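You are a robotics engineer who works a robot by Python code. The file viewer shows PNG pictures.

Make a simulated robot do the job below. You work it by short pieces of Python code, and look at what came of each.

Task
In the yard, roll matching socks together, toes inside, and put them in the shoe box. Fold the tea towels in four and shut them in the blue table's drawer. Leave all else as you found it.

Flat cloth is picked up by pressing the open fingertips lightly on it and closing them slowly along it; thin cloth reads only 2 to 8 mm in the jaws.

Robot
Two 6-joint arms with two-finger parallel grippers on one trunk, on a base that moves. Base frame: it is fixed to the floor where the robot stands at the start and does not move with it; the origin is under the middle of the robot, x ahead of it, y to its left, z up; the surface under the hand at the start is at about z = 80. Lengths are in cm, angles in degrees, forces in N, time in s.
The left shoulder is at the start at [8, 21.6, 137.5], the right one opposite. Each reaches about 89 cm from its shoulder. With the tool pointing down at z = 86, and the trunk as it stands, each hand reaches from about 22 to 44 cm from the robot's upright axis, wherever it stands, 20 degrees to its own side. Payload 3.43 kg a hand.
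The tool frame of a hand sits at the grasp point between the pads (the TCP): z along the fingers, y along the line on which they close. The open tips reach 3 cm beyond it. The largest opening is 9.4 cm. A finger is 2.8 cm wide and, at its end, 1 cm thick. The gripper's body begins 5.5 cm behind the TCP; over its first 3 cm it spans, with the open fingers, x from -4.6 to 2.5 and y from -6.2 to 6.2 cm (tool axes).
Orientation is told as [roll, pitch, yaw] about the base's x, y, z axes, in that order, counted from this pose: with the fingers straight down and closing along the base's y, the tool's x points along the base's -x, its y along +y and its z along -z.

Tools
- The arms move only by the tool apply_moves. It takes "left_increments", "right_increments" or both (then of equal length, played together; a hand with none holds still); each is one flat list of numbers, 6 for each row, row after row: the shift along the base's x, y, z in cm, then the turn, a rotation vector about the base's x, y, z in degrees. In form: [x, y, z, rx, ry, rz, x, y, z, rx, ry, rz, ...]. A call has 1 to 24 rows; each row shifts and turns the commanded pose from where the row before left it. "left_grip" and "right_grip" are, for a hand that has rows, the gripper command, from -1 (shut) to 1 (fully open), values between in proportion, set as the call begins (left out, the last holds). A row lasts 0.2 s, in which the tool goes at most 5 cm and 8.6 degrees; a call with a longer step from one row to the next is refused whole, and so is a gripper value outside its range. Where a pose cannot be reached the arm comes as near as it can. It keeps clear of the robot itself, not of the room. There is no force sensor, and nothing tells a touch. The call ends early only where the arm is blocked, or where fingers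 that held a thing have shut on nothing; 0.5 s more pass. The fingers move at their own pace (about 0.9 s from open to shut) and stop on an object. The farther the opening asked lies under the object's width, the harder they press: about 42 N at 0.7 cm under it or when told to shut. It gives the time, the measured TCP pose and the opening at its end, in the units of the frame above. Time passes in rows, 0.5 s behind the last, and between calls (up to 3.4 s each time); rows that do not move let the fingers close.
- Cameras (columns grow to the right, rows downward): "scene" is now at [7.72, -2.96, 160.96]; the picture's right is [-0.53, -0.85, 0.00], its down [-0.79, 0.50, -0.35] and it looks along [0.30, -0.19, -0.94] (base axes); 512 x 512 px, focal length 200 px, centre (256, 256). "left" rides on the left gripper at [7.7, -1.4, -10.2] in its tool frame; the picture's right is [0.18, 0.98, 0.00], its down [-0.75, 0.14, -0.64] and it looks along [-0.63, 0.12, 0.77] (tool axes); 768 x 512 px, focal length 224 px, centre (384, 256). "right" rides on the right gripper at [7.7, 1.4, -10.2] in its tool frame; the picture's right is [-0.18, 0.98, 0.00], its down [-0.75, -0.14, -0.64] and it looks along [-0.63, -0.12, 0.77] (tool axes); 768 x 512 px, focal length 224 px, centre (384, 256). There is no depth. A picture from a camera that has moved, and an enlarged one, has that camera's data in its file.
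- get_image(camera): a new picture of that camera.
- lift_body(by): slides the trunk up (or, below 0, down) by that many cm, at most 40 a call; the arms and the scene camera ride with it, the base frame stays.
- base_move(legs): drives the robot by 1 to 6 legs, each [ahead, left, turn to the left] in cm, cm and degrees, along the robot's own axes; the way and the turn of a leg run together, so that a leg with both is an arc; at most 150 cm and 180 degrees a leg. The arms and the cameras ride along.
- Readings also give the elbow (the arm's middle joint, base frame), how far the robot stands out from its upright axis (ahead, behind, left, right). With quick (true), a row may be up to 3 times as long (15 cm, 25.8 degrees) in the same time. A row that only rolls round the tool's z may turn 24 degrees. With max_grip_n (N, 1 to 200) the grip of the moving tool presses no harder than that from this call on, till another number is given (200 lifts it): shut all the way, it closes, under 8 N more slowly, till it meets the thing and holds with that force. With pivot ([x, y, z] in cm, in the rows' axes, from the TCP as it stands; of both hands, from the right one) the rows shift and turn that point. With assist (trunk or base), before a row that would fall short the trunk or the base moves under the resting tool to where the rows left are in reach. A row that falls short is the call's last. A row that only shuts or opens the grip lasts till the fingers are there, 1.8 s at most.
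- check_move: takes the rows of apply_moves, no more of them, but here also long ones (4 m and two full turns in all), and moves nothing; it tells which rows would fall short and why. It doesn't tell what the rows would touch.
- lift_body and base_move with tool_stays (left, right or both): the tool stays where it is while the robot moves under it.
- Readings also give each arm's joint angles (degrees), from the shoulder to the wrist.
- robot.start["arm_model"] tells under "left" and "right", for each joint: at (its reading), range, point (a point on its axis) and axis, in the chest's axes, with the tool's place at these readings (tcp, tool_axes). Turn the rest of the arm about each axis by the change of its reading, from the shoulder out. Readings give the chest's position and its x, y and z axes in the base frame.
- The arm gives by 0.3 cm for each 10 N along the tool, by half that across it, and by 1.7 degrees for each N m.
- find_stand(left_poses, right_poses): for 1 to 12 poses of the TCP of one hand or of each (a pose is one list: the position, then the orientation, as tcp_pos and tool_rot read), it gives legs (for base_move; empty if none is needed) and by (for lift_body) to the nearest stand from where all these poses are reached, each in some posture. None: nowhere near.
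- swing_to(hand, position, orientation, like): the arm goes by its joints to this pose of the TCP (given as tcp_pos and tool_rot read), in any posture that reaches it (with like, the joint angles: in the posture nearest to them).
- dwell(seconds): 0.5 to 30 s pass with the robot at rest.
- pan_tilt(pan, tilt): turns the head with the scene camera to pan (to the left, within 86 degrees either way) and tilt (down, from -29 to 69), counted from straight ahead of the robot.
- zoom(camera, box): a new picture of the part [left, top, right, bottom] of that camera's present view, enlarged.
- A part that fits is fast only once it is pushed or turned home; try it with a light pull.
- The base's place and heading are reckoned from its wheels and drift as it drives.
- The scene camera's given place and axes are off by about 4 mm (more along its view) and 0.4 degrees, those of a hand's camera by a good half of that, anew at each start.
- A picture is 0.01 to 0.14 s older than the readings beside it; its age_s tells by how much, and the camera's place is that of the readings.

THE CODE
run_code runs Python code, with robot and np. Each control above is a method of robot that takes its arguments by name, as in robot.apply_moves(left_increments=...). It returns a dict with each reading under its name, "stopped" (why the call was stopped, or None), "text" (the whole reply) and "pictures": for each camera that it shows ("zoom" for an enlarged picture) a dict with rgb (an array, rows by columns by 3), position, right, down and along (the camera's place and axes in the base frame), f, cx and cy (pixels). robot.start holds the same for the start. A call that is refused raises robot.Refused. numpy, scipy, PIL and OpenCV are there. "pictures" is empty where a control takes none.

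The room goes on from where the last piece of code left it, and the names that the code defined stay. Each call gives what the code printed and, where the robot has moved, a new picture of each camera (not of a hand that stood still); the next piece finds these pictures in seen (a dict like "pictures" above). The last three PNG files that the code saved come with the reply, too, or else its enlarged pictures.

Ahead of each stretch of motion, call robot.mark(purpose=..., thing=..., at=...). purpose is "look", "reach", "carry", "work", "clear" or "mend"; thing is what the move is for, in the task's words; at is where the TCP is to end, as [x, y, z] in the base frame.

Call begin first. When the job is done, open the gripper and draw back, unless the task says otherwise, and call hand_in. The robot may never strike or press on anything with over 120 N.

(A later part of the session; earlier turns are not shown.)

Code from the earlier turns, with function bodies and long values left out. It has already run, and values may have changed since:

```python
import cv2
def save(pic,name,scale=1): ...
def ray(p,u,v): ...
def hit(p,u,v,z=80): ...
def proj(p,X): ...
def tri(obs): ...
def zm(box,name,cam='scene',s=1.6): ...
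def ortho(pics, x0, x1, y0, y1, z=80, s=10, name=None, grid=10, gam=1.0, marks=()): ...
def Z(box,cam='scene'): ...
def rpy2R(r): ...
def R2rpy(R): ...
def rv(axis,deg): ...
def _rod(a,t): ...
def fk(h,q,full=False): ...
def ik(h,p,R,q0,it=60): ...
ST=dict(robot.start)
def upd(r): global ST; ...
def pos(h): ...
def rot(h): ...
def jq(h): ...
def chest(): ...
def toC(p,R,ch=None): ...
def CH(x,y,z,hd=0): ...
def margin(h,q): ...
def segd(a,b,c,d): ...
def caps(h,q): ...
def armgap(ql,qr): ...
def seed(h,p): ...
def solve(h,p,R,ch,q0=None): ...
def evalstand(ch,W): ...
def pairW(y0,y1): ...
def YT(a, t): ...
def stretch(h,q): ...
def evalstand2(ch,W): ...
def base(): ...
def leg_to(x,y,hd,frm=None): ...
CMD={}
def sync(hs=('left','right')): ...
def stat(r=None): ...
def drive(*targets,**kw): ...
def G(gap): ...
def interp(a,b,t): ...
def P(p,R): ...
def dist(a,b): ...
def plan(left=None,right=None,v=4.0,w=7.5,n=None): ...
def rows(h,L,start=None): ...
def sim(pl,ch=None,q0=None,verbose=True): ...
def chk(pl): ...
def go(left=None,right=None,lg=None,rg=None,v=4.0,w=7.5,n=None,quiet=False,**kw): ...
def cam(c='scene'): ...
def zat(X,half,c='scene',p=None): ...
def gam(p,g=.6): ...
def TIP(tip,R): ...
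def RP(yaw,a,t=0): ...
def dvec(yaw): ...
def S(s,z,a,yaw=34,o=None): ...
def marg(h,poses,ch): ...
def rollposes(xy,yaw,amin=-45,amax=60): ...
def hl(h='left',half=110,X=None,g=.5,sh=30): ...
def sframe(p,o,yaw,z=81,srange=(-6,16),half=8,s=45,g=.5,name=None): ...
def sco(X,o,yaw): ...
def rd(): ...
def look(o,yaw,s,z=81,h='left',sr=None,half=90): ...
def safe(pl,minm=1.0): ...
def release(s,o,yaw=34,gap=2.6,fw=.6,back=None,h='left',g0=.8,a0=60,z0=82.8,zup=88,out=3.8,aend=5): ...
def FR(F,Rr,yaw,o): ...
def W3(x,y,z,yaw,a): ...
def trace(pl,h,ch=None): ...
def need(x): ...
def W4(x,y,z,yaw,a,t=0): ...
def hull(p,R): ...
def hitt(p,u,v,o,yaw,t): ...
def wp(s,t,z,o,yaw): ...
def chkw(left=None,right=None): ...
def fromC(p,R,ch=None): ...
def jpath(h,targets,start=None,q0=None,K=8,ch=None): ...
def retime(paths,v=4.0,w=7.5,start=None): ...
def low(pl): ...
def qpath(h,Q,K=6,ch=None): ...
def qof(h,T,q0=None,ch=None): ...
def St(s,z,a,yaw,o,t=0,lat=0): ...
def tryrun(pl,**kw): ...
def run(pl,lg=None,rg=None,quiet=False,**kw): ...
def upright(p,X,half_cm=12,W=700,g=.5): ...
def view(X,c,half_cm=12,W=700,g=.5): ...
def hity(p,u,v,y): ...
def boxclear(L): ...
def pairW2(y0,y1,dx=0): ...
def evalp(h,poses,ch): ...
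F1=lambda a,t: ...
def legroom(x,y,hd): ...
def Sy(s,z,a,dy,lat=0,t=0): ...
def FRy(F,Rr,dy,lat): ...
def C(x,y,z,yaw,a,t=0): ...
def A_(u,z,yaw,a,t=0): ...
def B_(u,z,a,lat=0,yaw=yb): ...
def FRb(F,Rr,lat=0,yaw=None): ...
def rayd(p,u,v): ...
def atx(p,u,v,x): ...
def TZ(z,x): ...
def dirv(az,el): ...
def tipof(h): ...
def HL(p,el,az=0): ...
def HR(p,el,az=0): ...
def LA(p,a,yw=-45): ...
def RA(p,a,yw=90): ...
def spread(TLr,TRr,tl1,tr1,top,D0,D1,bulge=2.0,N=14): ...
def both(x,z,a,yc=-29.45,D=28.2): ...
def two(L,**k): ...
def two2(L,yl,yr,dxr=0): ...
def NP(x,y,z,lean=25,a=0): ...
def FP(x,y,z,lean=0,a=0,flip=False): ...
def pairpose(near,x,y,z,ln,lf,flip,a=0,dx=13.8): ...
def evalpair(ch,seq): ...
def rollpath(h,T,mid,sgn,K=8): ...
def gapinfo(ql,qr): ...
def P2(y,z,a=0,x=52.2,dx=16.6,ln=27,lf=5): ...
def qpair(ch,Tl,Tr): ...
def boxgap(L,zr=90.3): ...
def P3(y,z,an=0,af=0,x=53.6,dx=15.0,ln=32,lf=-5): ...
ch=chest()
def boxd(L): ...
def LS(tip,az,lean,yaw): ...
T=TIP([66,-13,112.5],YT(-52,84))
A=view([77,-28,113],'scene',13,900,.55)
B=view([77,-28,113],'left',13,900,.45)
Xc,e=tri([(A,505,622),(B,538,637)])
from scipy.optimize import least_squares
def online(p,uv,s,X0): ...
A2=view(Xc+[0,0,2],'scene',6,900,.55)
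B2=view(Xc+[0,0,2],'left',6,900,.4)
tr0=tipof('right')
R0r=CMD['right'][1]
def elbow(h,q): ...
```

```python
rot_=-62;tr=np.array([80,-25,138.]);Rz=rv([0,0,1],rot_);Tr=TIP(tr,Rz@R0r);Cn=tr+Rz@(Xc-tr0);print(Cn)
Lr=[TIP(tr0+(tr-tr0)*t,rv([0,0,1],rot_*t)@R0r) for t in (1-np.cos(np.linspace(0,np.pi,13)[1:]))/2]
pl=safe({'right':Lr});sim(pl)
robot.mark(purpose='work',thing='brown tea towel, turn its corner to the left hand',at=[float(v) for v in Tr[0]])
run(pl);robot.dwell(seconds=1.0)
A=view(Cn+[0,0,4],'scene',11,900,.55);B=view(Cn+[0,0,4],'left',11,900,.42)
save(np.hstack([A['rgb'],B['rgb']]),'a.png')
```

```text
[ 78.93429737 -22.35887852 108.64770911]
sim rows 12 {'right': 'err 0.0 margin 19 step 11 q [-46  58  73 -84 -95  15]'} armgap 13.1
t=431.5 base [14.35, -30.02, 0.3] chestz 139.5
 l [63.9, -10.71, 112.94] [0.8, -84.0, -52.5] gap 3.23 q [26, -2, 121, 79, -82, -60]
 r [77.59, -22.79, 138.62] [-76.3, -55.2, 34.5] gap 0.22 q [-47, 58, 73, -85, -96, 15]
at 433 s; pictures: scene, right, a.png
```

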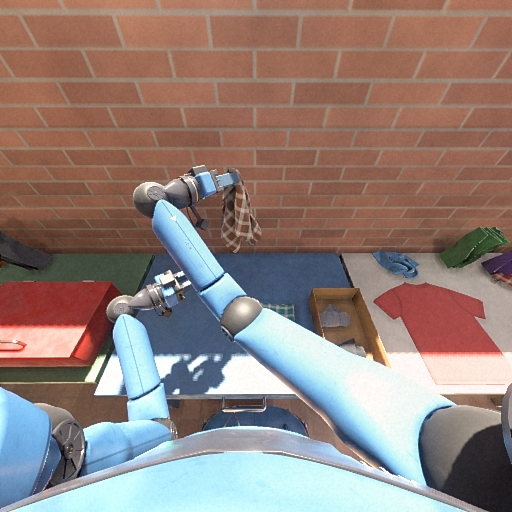

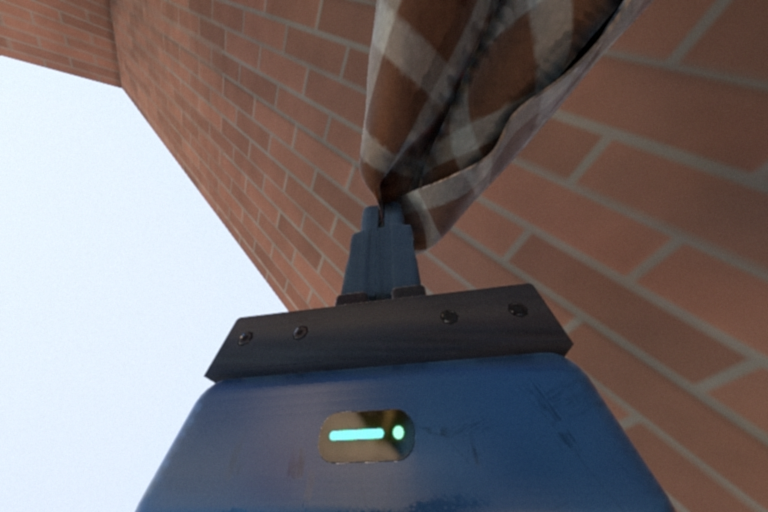

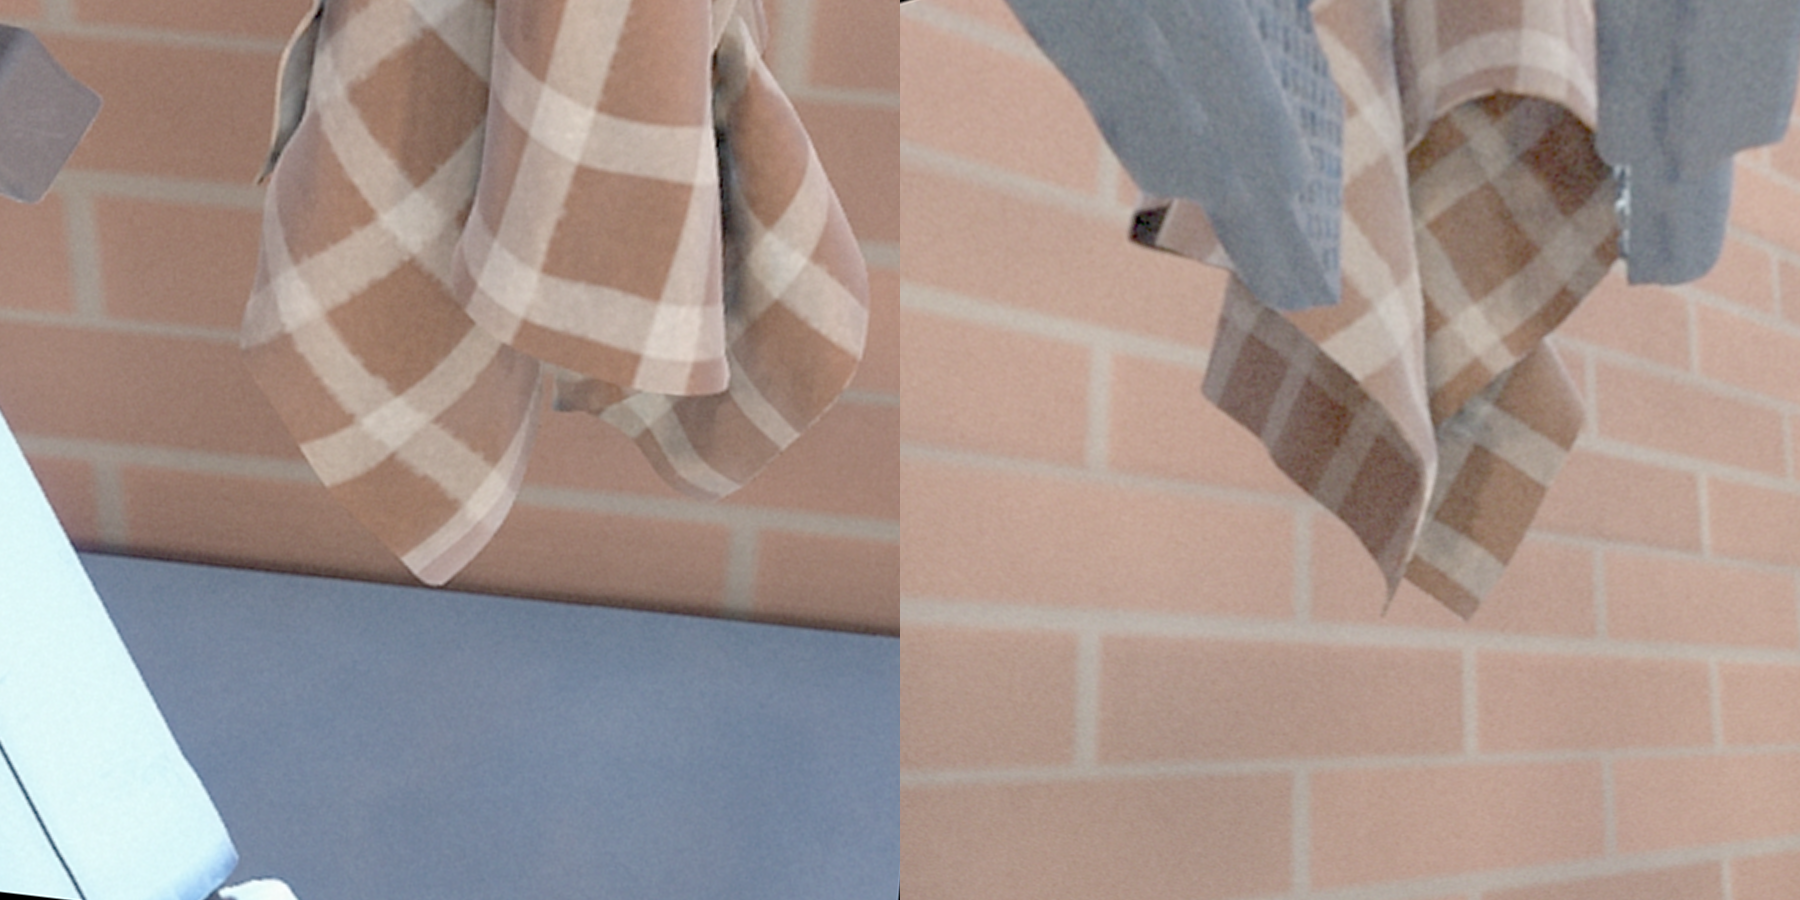

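```python
print(tri([(A,437,585),(B,484,617)]),tri([(A,416,568),(B,518,445)]),tri([(A,313,465),(B,440,368)]))
d=ray(B,484,617);o=B['position'];Xn=o+d*((Cn-o)@d);print('on ray nearest prediction',Xn,Cn,proj(A,Xn))
print(online(B,[(427,510),(366,450)],[2.2,6.15],Xn))
A2=view(Xn+[0,0,2],'scene',5,900,.55);B2=view(Xn+[0,0,2],'left',5,900,.4)
save(np.hstack([A2['rgb'],B2['rgb']]),'a.png');print(B2['along'])
```

```text
(array([ 77.90962453, -22.29613448, 108.64386637]), [0.21, 0.21]) (array([ 75.70257678, -21.8601785 , 112.03147467]), [0.24, 0.24]) (array([ 76.43979116, -19.64346148, 113.87235744]), [0.3, 0.3])
on ray nearest prediction [ 78.40021599 -22.96498284 108.58760304] [ 78.93429737 -22.35887852 108.64770911] [470.76657973 582.10150205]
[(array([15., 52.]), 30), (array([107.,  35.]), 37)]
[ 0.73872266 -0.65859934  0.14330298]
at 433 s; pictures: a.png
```

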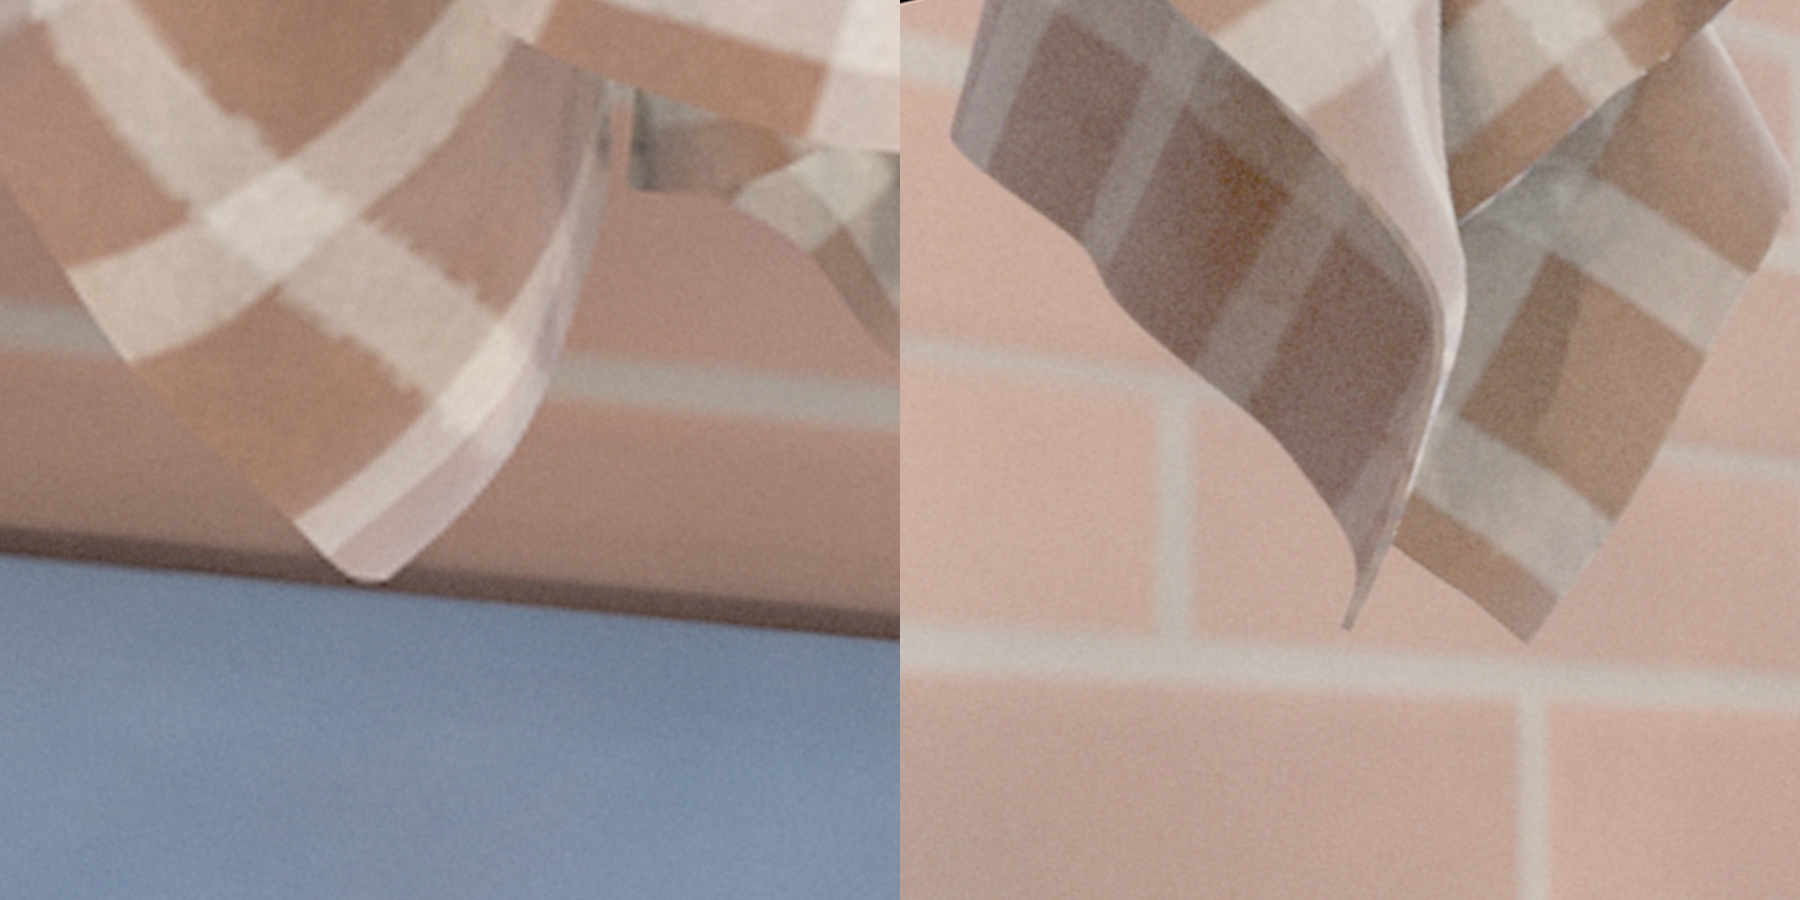

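```python
Xn=np.array([78.5,-22.95,108.6]);zd=dirv(-39,26);sd=np.array([-.63,.15,.76]);sd-=zd*(sd@zd);sd/=np.linalg.norm(sd)
Rc=TZ(zd,-sd);Tc=TIP(Xn+2.7*zd+1.3*sd,Rc);Tp=(Tc[0]-5.5*zd,Rc)
L,q=jpath('left',[Tp],K=8);pl=retime({'left':L},v=3.2,w=7);sim(pl);sim(plan([Tp,Tc]));print([tuple((T[0]+3*T[1][:,2]).round()) for T in pl['left']])
```

```text
sim rows 8 {'left': 'err 0.0 margin 30 step 12 q [   1    3   84  129  -48 -138]'} armgap 13.5
sim rows 8 {'left': 'err 0.0 margin 30 step 17 q [  -4    9   81  130  -43 -138]'} armgap 14.0
[(np.float64(67.0), np.float64(-14.0), np.float64(113.0)), (np.float64(68.0), np.float64(-16.0), np.float64(113.0)), (np.float64(68.0), np.float64(-17.0), np.float64(114.0)), (np.float64(70.0), np.float64(-18.0), np.float64(114.0)), (np.float64(71.0), np.float64(-19.0), np.float64(114.0)), (np.float64(73.0), np.float64(-20.0), np.float64(113.0)), (np.float64(74.0), np.float64(-21.0), np.float64(111.0)), (np.float64(76.0), np.float64(-21.0), np.float64(108.0))]
at 433 s; pictures: none, as the robot has not moved
```

```python
Tp=(Tc[0]-6*zd,Rc)
t0=tipof('left');t1=Tp[0]+3*zd
L=[TIP(t0+(t1-t0)*t+[0,0,-1.5*np.sin(np.pi*t)],interp(CMD['left'],Tp,t)[1]) for t in np.linspace(0,1,9)[1:]]
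pl=safe(retime({'left':L},v=3,w=6.5));sim(pl)
robot.mark(purpose='reach',thing='brown tea towel, lowest corner',at=[float(v) for v in Tc[0]])
run(pl)
def showclamp(h,Tc,gap=3.2,X=None,half=6):
    tip=Tc[0]+3*Tc[1][:,2];out=[]
    for c in('scene',h):
        V=view(tip if X is None else X,c,half,900,.55 if c=='scene' else .42);im=V['rgb'].copy()
        for s in(-1,1):
            P_=[tip+Tc[1]@[a,s*gap/2,b] for a,b in((-1.4,-3),(-1.4,0),(1.4,0),(1.4,-3))]
            cv2.polylines(im,[np.array([proj(V,x) for x in P_]).astype(np.int32)],False,(0,255,0),1,cv2.LINE_AA)
        out.append((V,im))
    save(np.hstack([o[1] for o in out]),'a.png');return out[0][0],out[1][0]
A,B=showclamp('left',Tc)
```

```text
sim rows 7 {'left': 'err 0.0 margin 31 step 13 q [   1    2   84  129  -49 -137]'} armgap 14.6
t=434.8 base [14.35, -30.02, 0.3] chestz 139.5
 l [73.21, -19.43, 107.12] [149.4, -59.6, 175.5] gap 3.23 q [1, 2, 86, 129, -48, -137]
 r [77.58, -22.81, 138.61] [-76.2, -55.1, 34.6] gap 0.22 q [-47, 58, 73, -84, -96, 15]
at 435 s; pictures: scene, left, a.png
```

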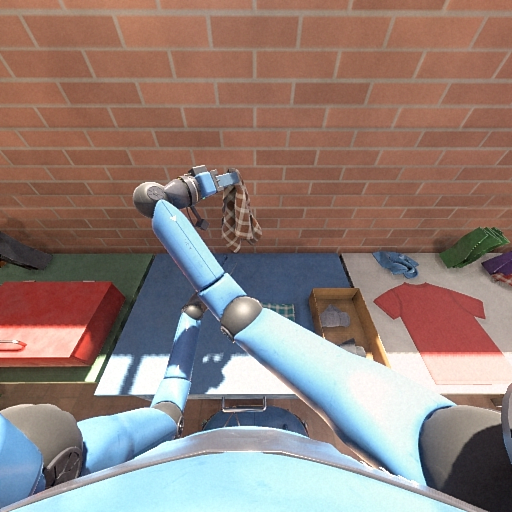

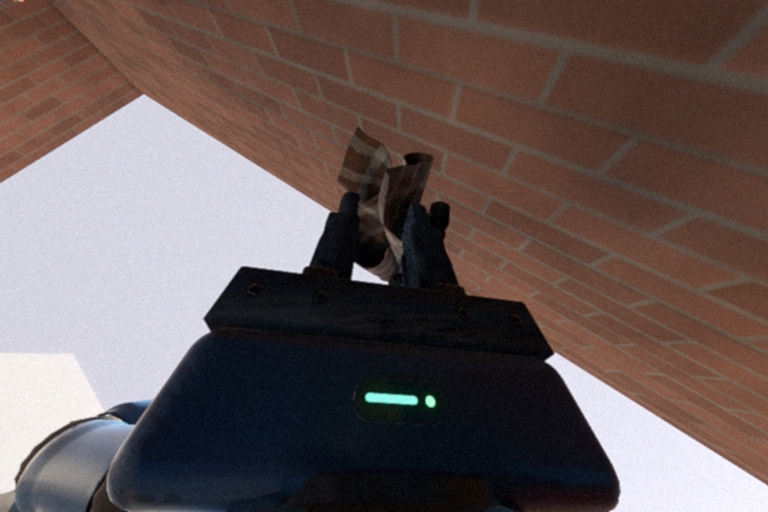

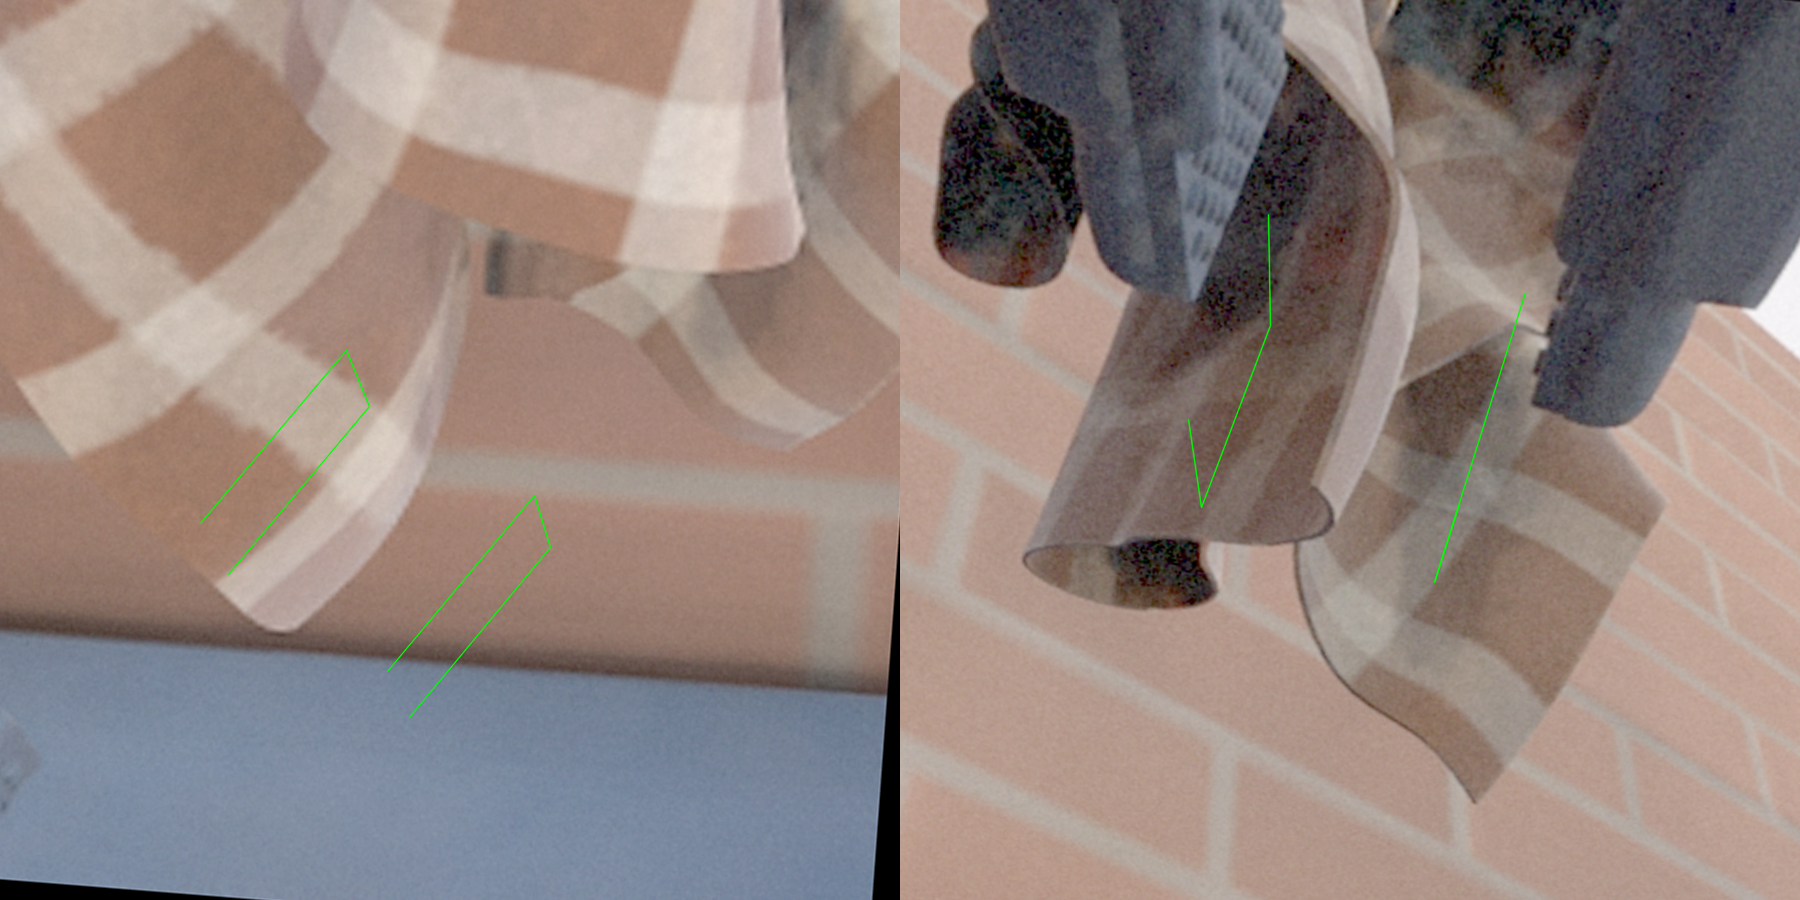

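```python
X2,e=tri([(B2,448,628),(B,412,487)]);print(X2,e,'in tool',Tc[1].T@(X2-Tc[0]-3*zd))
Tc=TIP(X2+2.6*zd+1.35*sd,Rc)
go(left=[Tc],v=2.0,quiet=True)
go(left=[Tc],lg=0)
A,B=showclamp('left',Tc,0.2)
```

```text
[ 78.83843622 -23.1834922  108.64111895] [0.11, 0.11] in tool [ 1.44581319 -0.01056228 -2.31350886]
t=436.9 base [14.35, -30.02, 0.3] chestz 139.5
 l [77.63, -22.97, 109.73] [149.4, -59.7, 175.5] gap 0.57 q [-4, 9, 82, 130, -42, -138]
 r [77.61, -22.82, 138.59] [-76.2, -55.1, 34.6] gap 0.22 q [-47, 58, 73, -84, -96, 15]
at 439 s; pictures: scene, left, a.png
```

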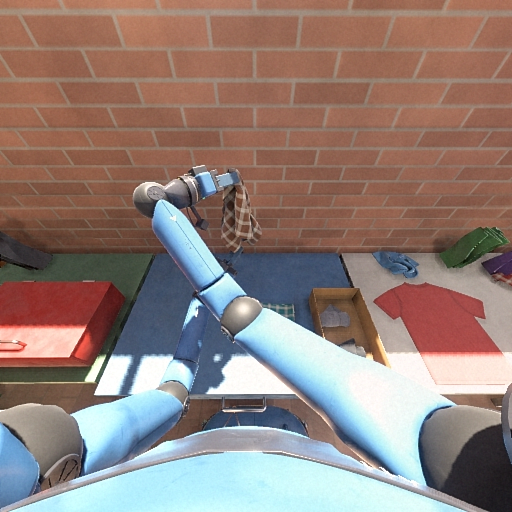

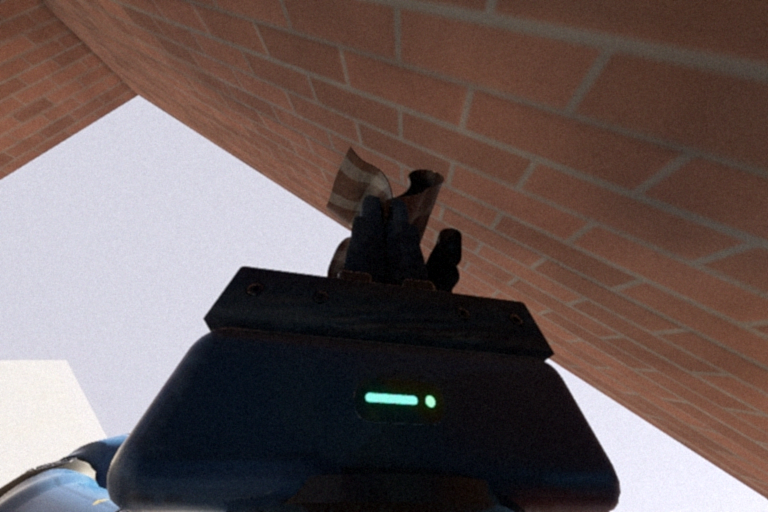

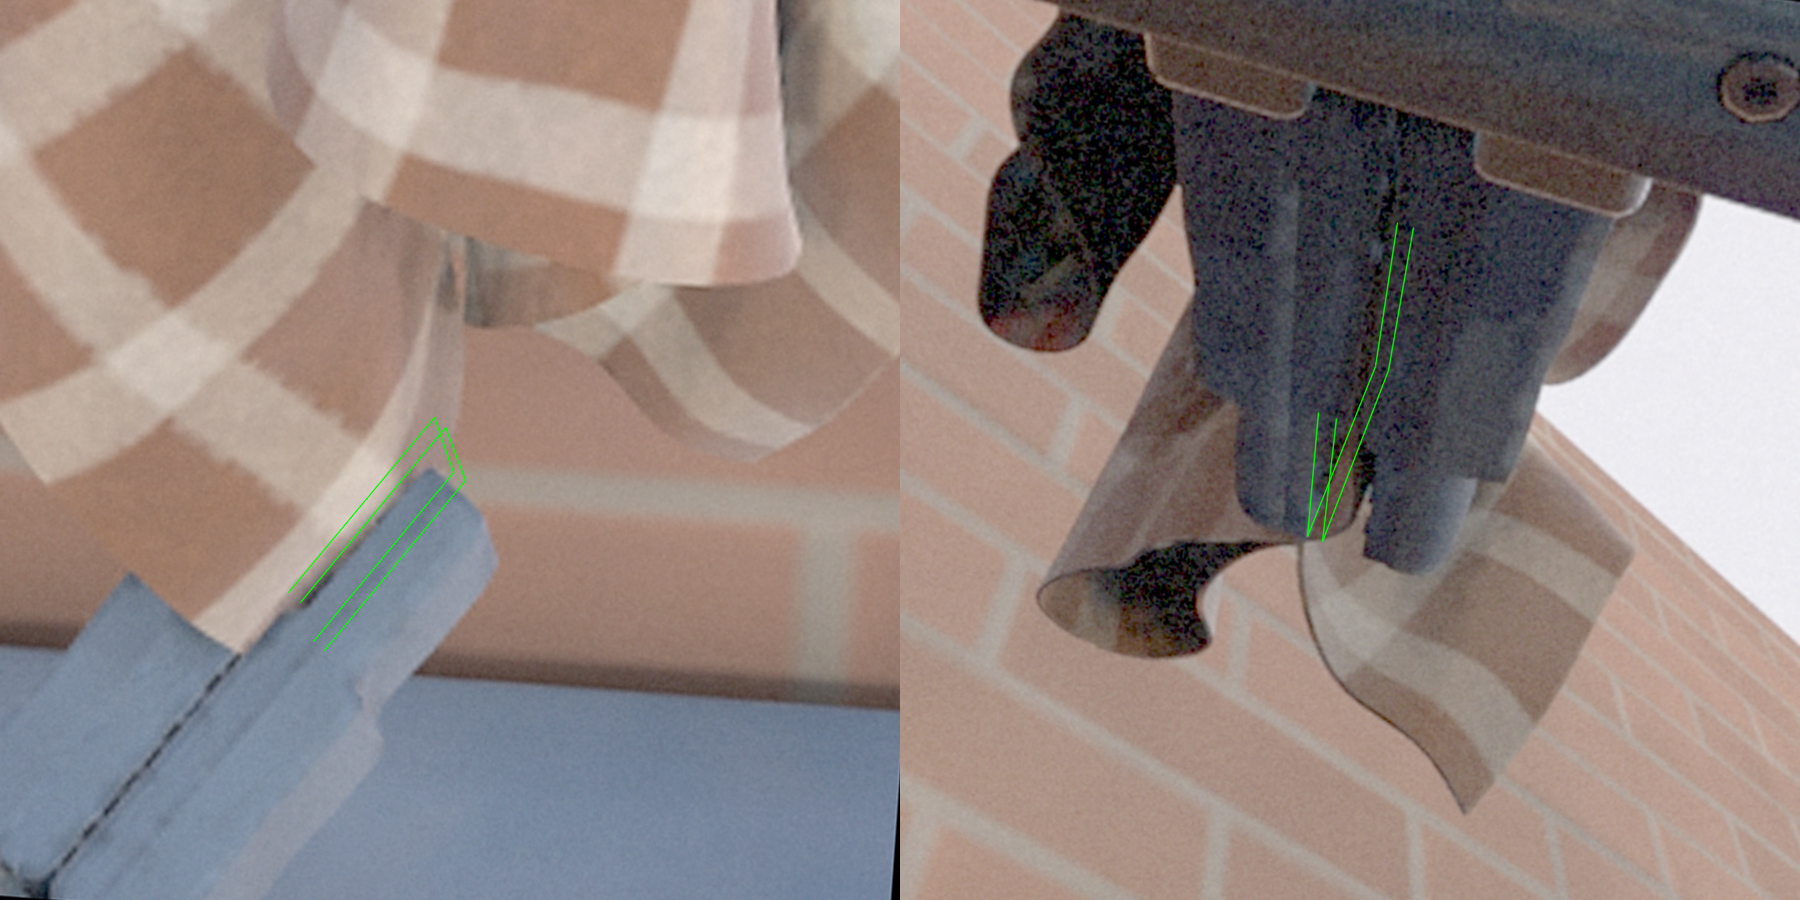

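```python
tl0=tipof('left');tr0=tipof('right');Rr0=CMD['right'][1]
TL1=TIP([76,-14,136],rv([0,0,1],-8)@LA([0,0,0],74,-80)[1]);print(evalp('left',[TL1],ch))
WR=[TIP([80,-30,136],rv([0,0,1],28)@Rr0),TIP([80,-36,129],rv([0,0,1],52)@Rr0),TIP([79,-36,119],rv([0,0,1],70)@Rr0)]
WL=[TIP([80,-23,114],interp(CMD['left'],TL1,.12)[1]),TIP([79,-19,123],interp(CMD['left'],TL1,.5)[1]),TL1]
Ll,ql=jpath('left',WL,K=6);Lr,qr=jpath('right',WR,K=6);print([x.round() for x in ql],[x.round() for x in qr])
pl=retime({'left':Ll,'right':Lr},v=3.5,w=7.5);sim(pl)
tp=lambda T:T[0]+3*T[1][:,2]
print([round(float(np.linalg.norm(tp(a)-tp(b))),1) for a,b in zip(pl['left'],pl['right'])])
```

```text
[(0.0, -4, 138, 3, -98)]
[array([  -1.,    7.,   93.,  109.,  -36., -123.]), array([  2.,  10., 122.,  43., -49., -76.]), array([ -4.,  34., 138.,   4., -98., -81.])] [array([-39.,  39., 111., -55., -80.,  -9.]), array([-20.,  22., 127., -13., -67., -27.]), array([ -9.,   9., 121.,  22., -51., -51.])]
sim rows 15 {'left': 'err 0.0 margin 9 step 14 q [ -4  34 138   4 -98 -81]', 'right': 'err 0.0 margin 20 step 10 q [ -9   9 121  22 -51 -51]'} armgap 9.4
[25.0, 23.6, 23.0, 23.0, 19.1, 16.4, 15.4, 16.2, 17.8, 16.3, 16.1, 17.2, 19.8, 23.6, 28.0]
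at 439 s; pictures: none, as the robot has not moved
```

```python
WR[-1]=TIP([79,-34,119.5],rv([0,0,1],70)@Rr0);Lr,qr=jpath('right',WR,K=6)
pl=safe(retime({'left':Ll,'right':Lr},v=3.5,w=7.5))
robot.mark(purpose='work',thing='brown tea towel, hang it from its corner',at=[float(v) for v in TL1[0]])
run(pl)
print(ST['left_finger_gap'])
if 0.08<ST['left_finger_gap']<0.5:
    TWr=TIP([65,-34,111],YT(48,84))
    go(right=[CMD['right']],rg=3.2,quiet=True)
    mid=(CMD['right'][0]-6*CMD['right'][1][:,2],interp(CMD['right'],TWr,.25)[1])
    L,q=jpath('right',[mid,TWr],K=6);pl=safe(retime({'right':L},v=3.5,w=8));run(pl)
    robot.dwell(seconds=1.0)
    A=view([77,-15,112],'scene',26,900,.55);B=view([77,-15,108],'right',22,900,.42)
    save(np.hstack([A['rgb'],B['rgb']]),'a.png')
```

```text
t=443.6 base [14.34, -30.02, 0.3] chestz 139.5
 l [72.92, -13.6, 136.9] [73.7, -9.7, -95.0] gap 0.59 q [-4, 34, 139, 3, -99, -80]
 r [76.1, -35.19, 120.14] [-75.9, -55.2, 104.0] gap 0.22 q [-12, 10, 122, 17, -52, -47]
0.59
at 444 s; pictures: scene, right, left
```

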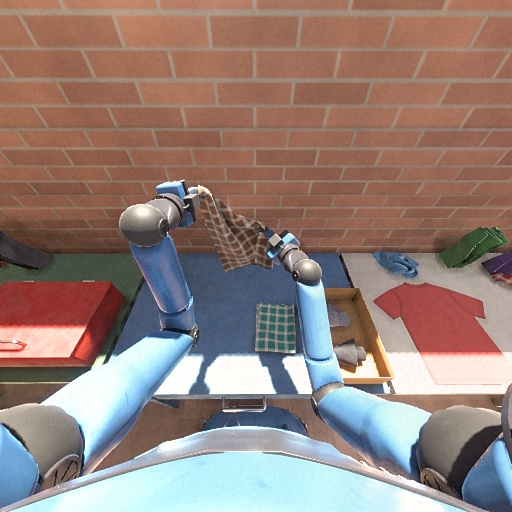

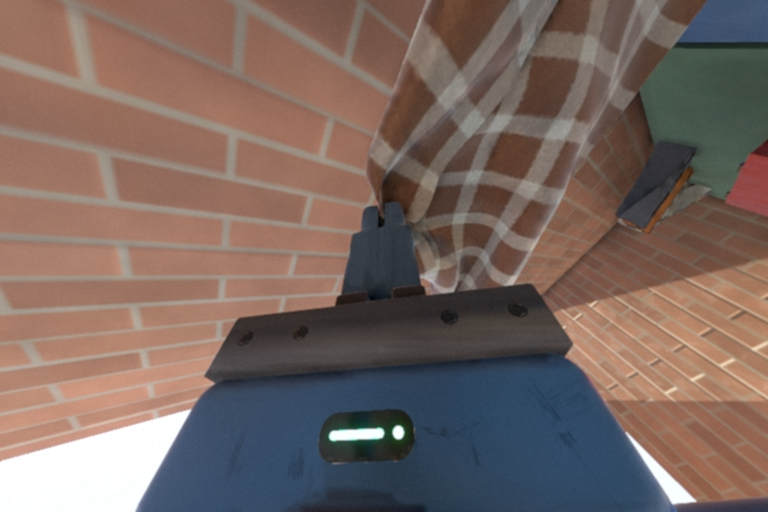

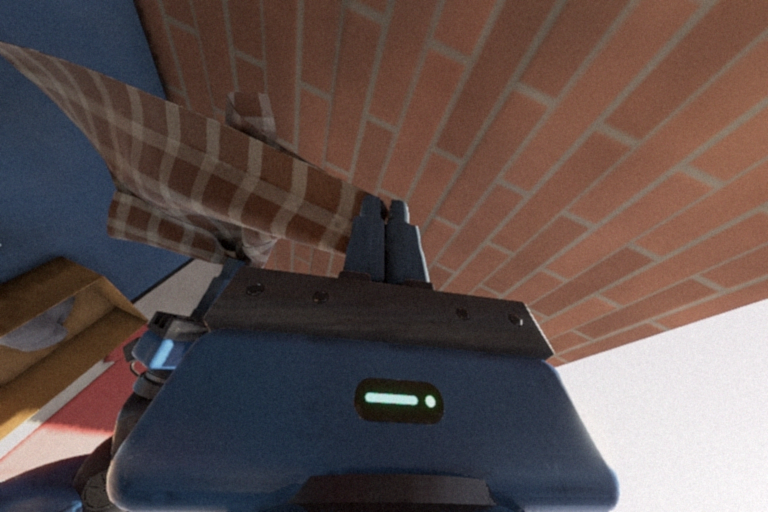

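```python
z=Z([300,140,460,270],'left');save(gam(z,.45),'a.png',1.3)
save(view(tipof('left')+[0,-3,-4],'scene',9,900,.55),'b.png')
```

```text
at 449 s; pictures: a.png, b.png
```

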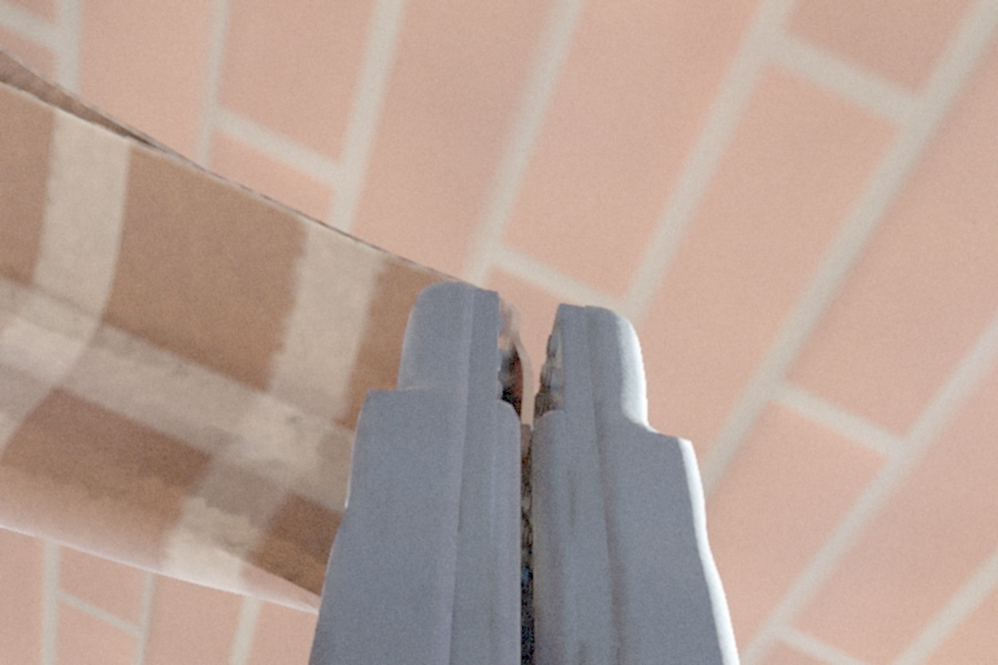

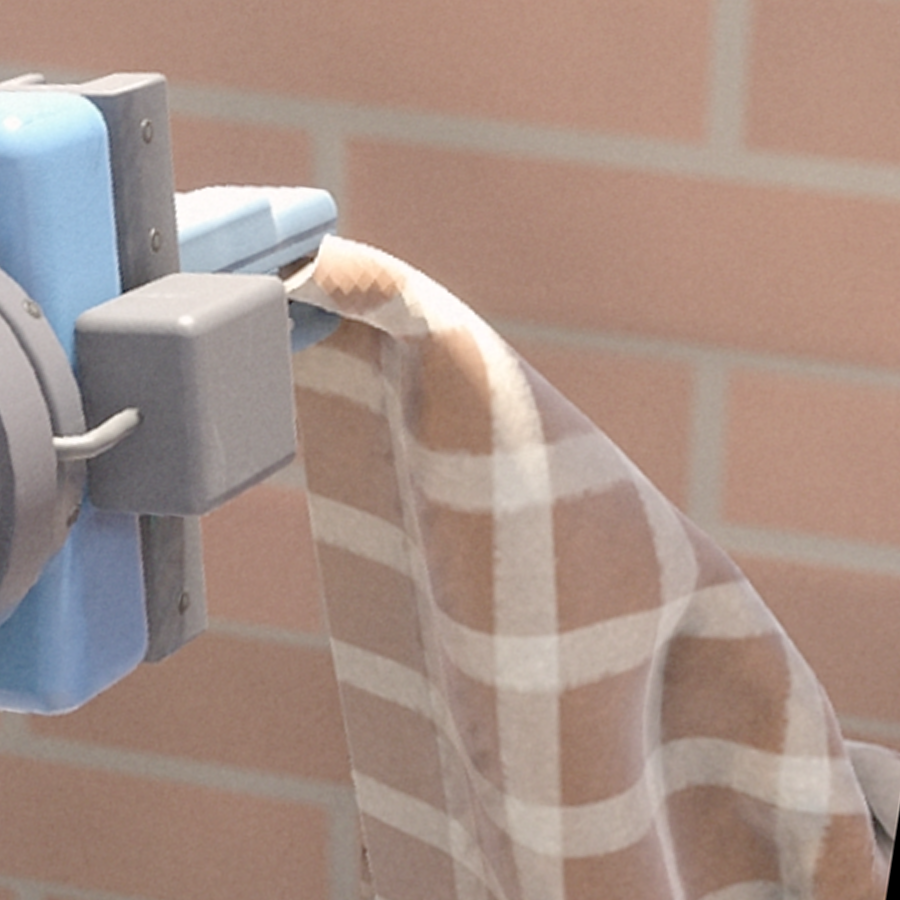

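```python
TWr=TIP([65,-34,111],YT(48,84))
robot.mark(purpose='clear',thing='brown tea towel',at=[float(v) for v in TWr[0]])
mid=(CMD['right'][0]-5*CMD['right'][1][:,2],interp(CMD['right'],TWr,.2)[1])
L,q=jpath('right',[mid,TWr],K=6);pl=safe(retime({'right':L},v=3.2,w=8));pl['right']=[CMD['right']]*2+pl['right'];run(pl,rg=3.2)
robot.dwell(seconds=1.0)
A=view([77,-15,112],'scene',26,900,.55);B=view([77,-15,108],'right',22,900,.42)
save(np.hstack([A['rgb'],B['rgb']]),'a.png')
```

```text
t=452.6 base [14.34, -30.02, 0.3] chestz 139.5
 l [72.87, -13.62, 136.91] [73.9, -9.7, -95.1] gap 0.59 q [-4, 34, 139, 3, -99, -80]
 r [62.69, -36.11, 111.56] [0.6, -84.2, 47.1] gap 3.23 q [-1, -12, 127, 62, -55, -53]
at 456 s; pictures: scene, right, a.png
```

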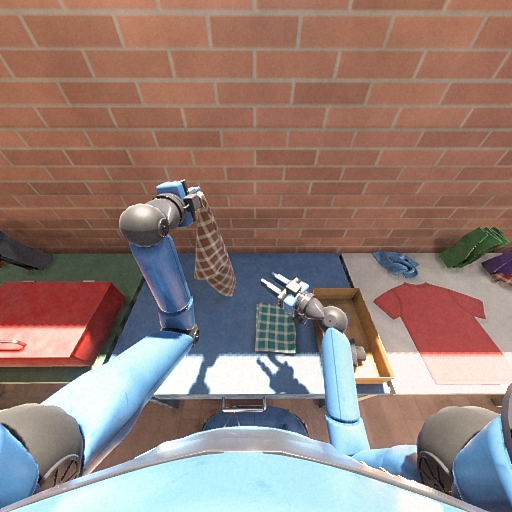

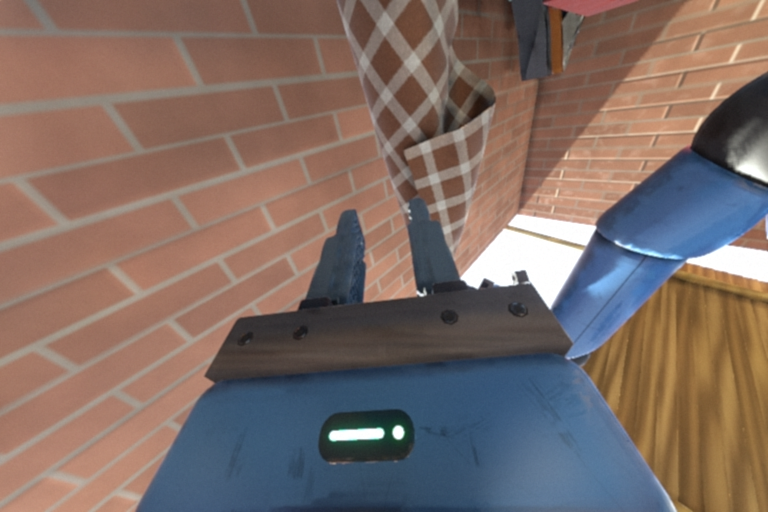

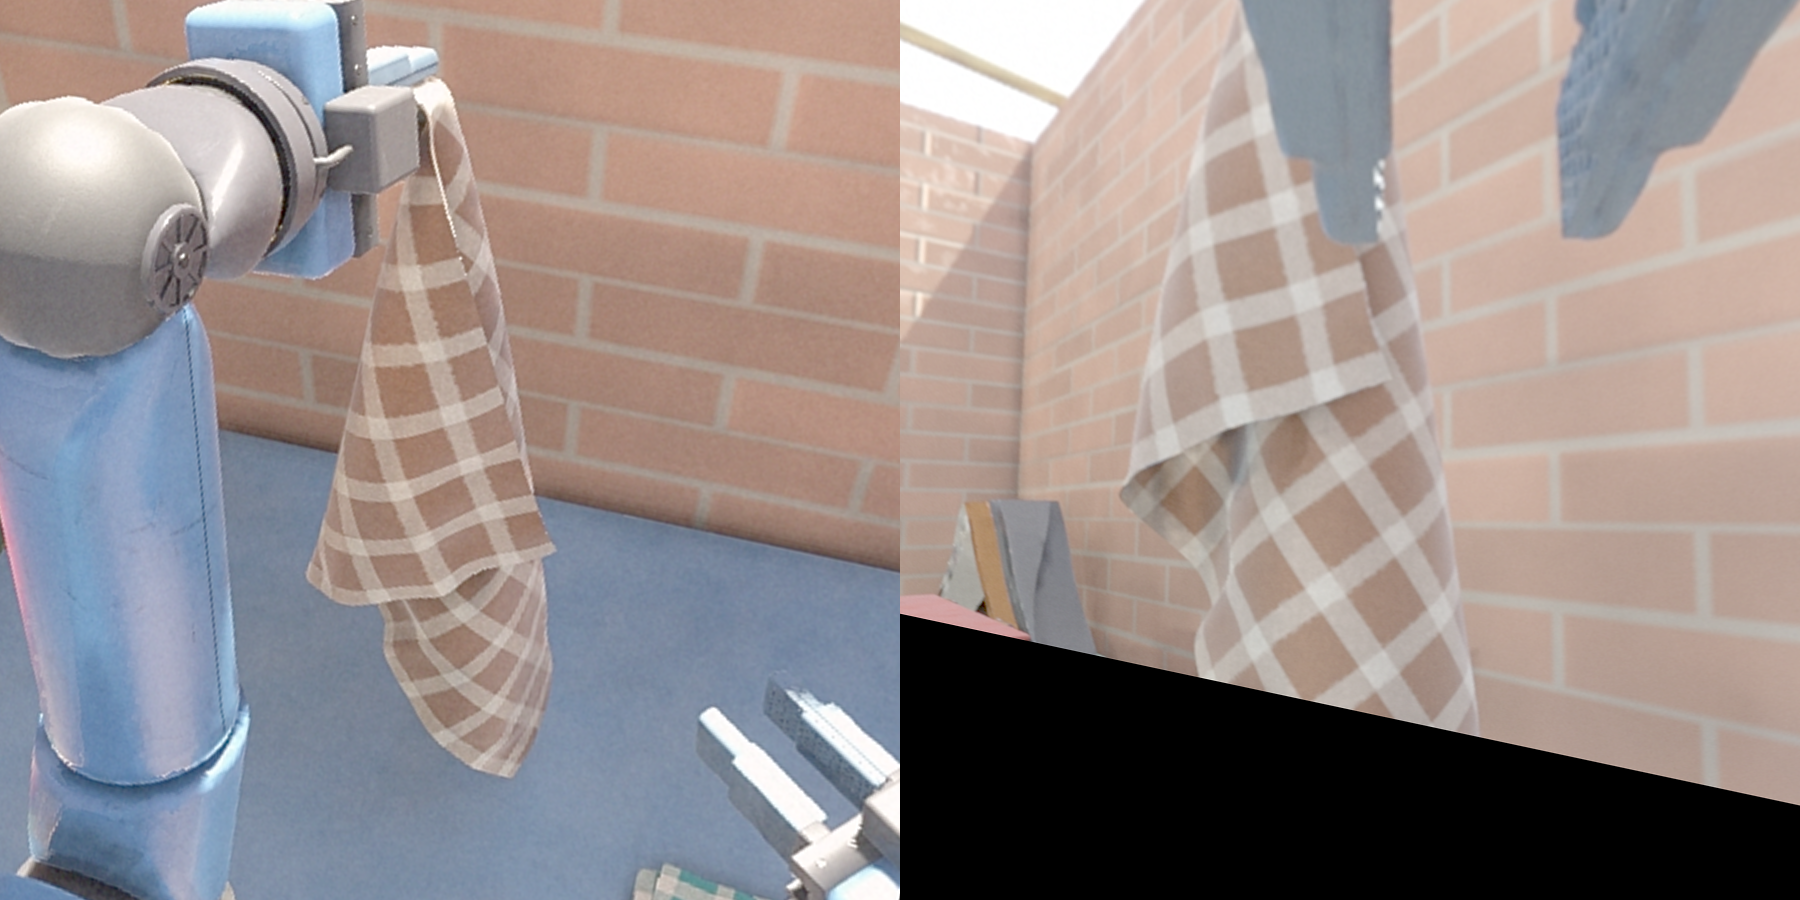

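```python
D0,e=tri([(A,556,548),(B,490,383)]);print(D0,e)
for a,b in(((513,557),(426,398)),((443,597),(339,422)),((373,604),(258,458)),((306,575),(219,492)),((532,505),(464,280))):
    X,e=tri([(A,*a),(B,*b)]);v=X-D0;print(X.round(1),e,'az %.0f el %.0f'%(np.degrees(np.arctan2(v[1],v[0])),np.degrees(np.arcsin(v[2]/np.linalg.norm(v)))))
A2=view(D0,'scene',8,900,.55);B2=view(D0,'right',8,900,.42)
save(np.hstack([A2['rgb'],B2['rgb']]),'a.png')
```

```text
[ 73.20412358 -22.24773476 109.90330208] [0.04, 0.04]
[ 72.  -20.  109.6] [0.19, 0.19] az 117 el -8
[ 69.4 -17.  108.5] [0.21, 0.21] az 126 el -12
[ 68.2 -12.9 107.4] [0.23, 0.23] az 118 el -13
[ 69.   -8.1 106.4] [0.93, 0.93] az 106 el -13
[ 72.6 -21.1 114. ] [0.24, 0.24] az 118 el 72
at 462 s; pictures: a.png
```

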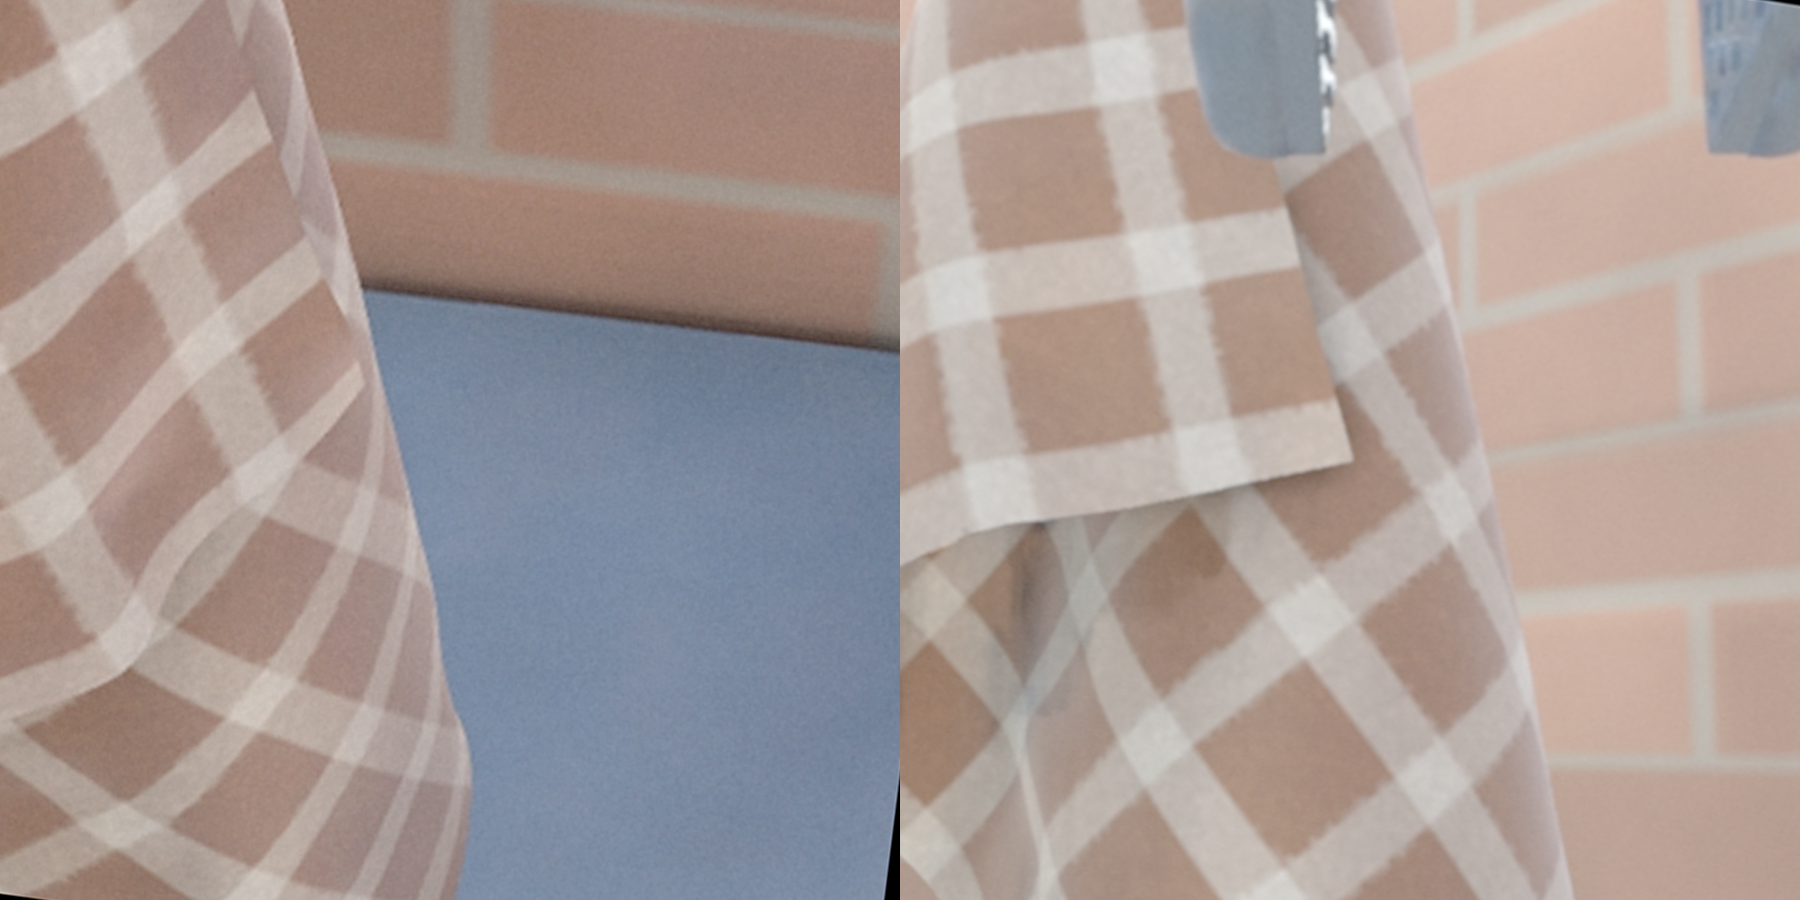

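```python
A2=view(D0,'scene',7,900,.55);B2=view(D0,'right',7,900,.42)
save(np.hstack([A2['rgb'],B2['rgb']]),'a.png')
C2=view(D0+[0,6,-2],'left',20,900,.42);save(C2,'b.png')
```

```text
at 463 s; pictures: a.png, b.png
```

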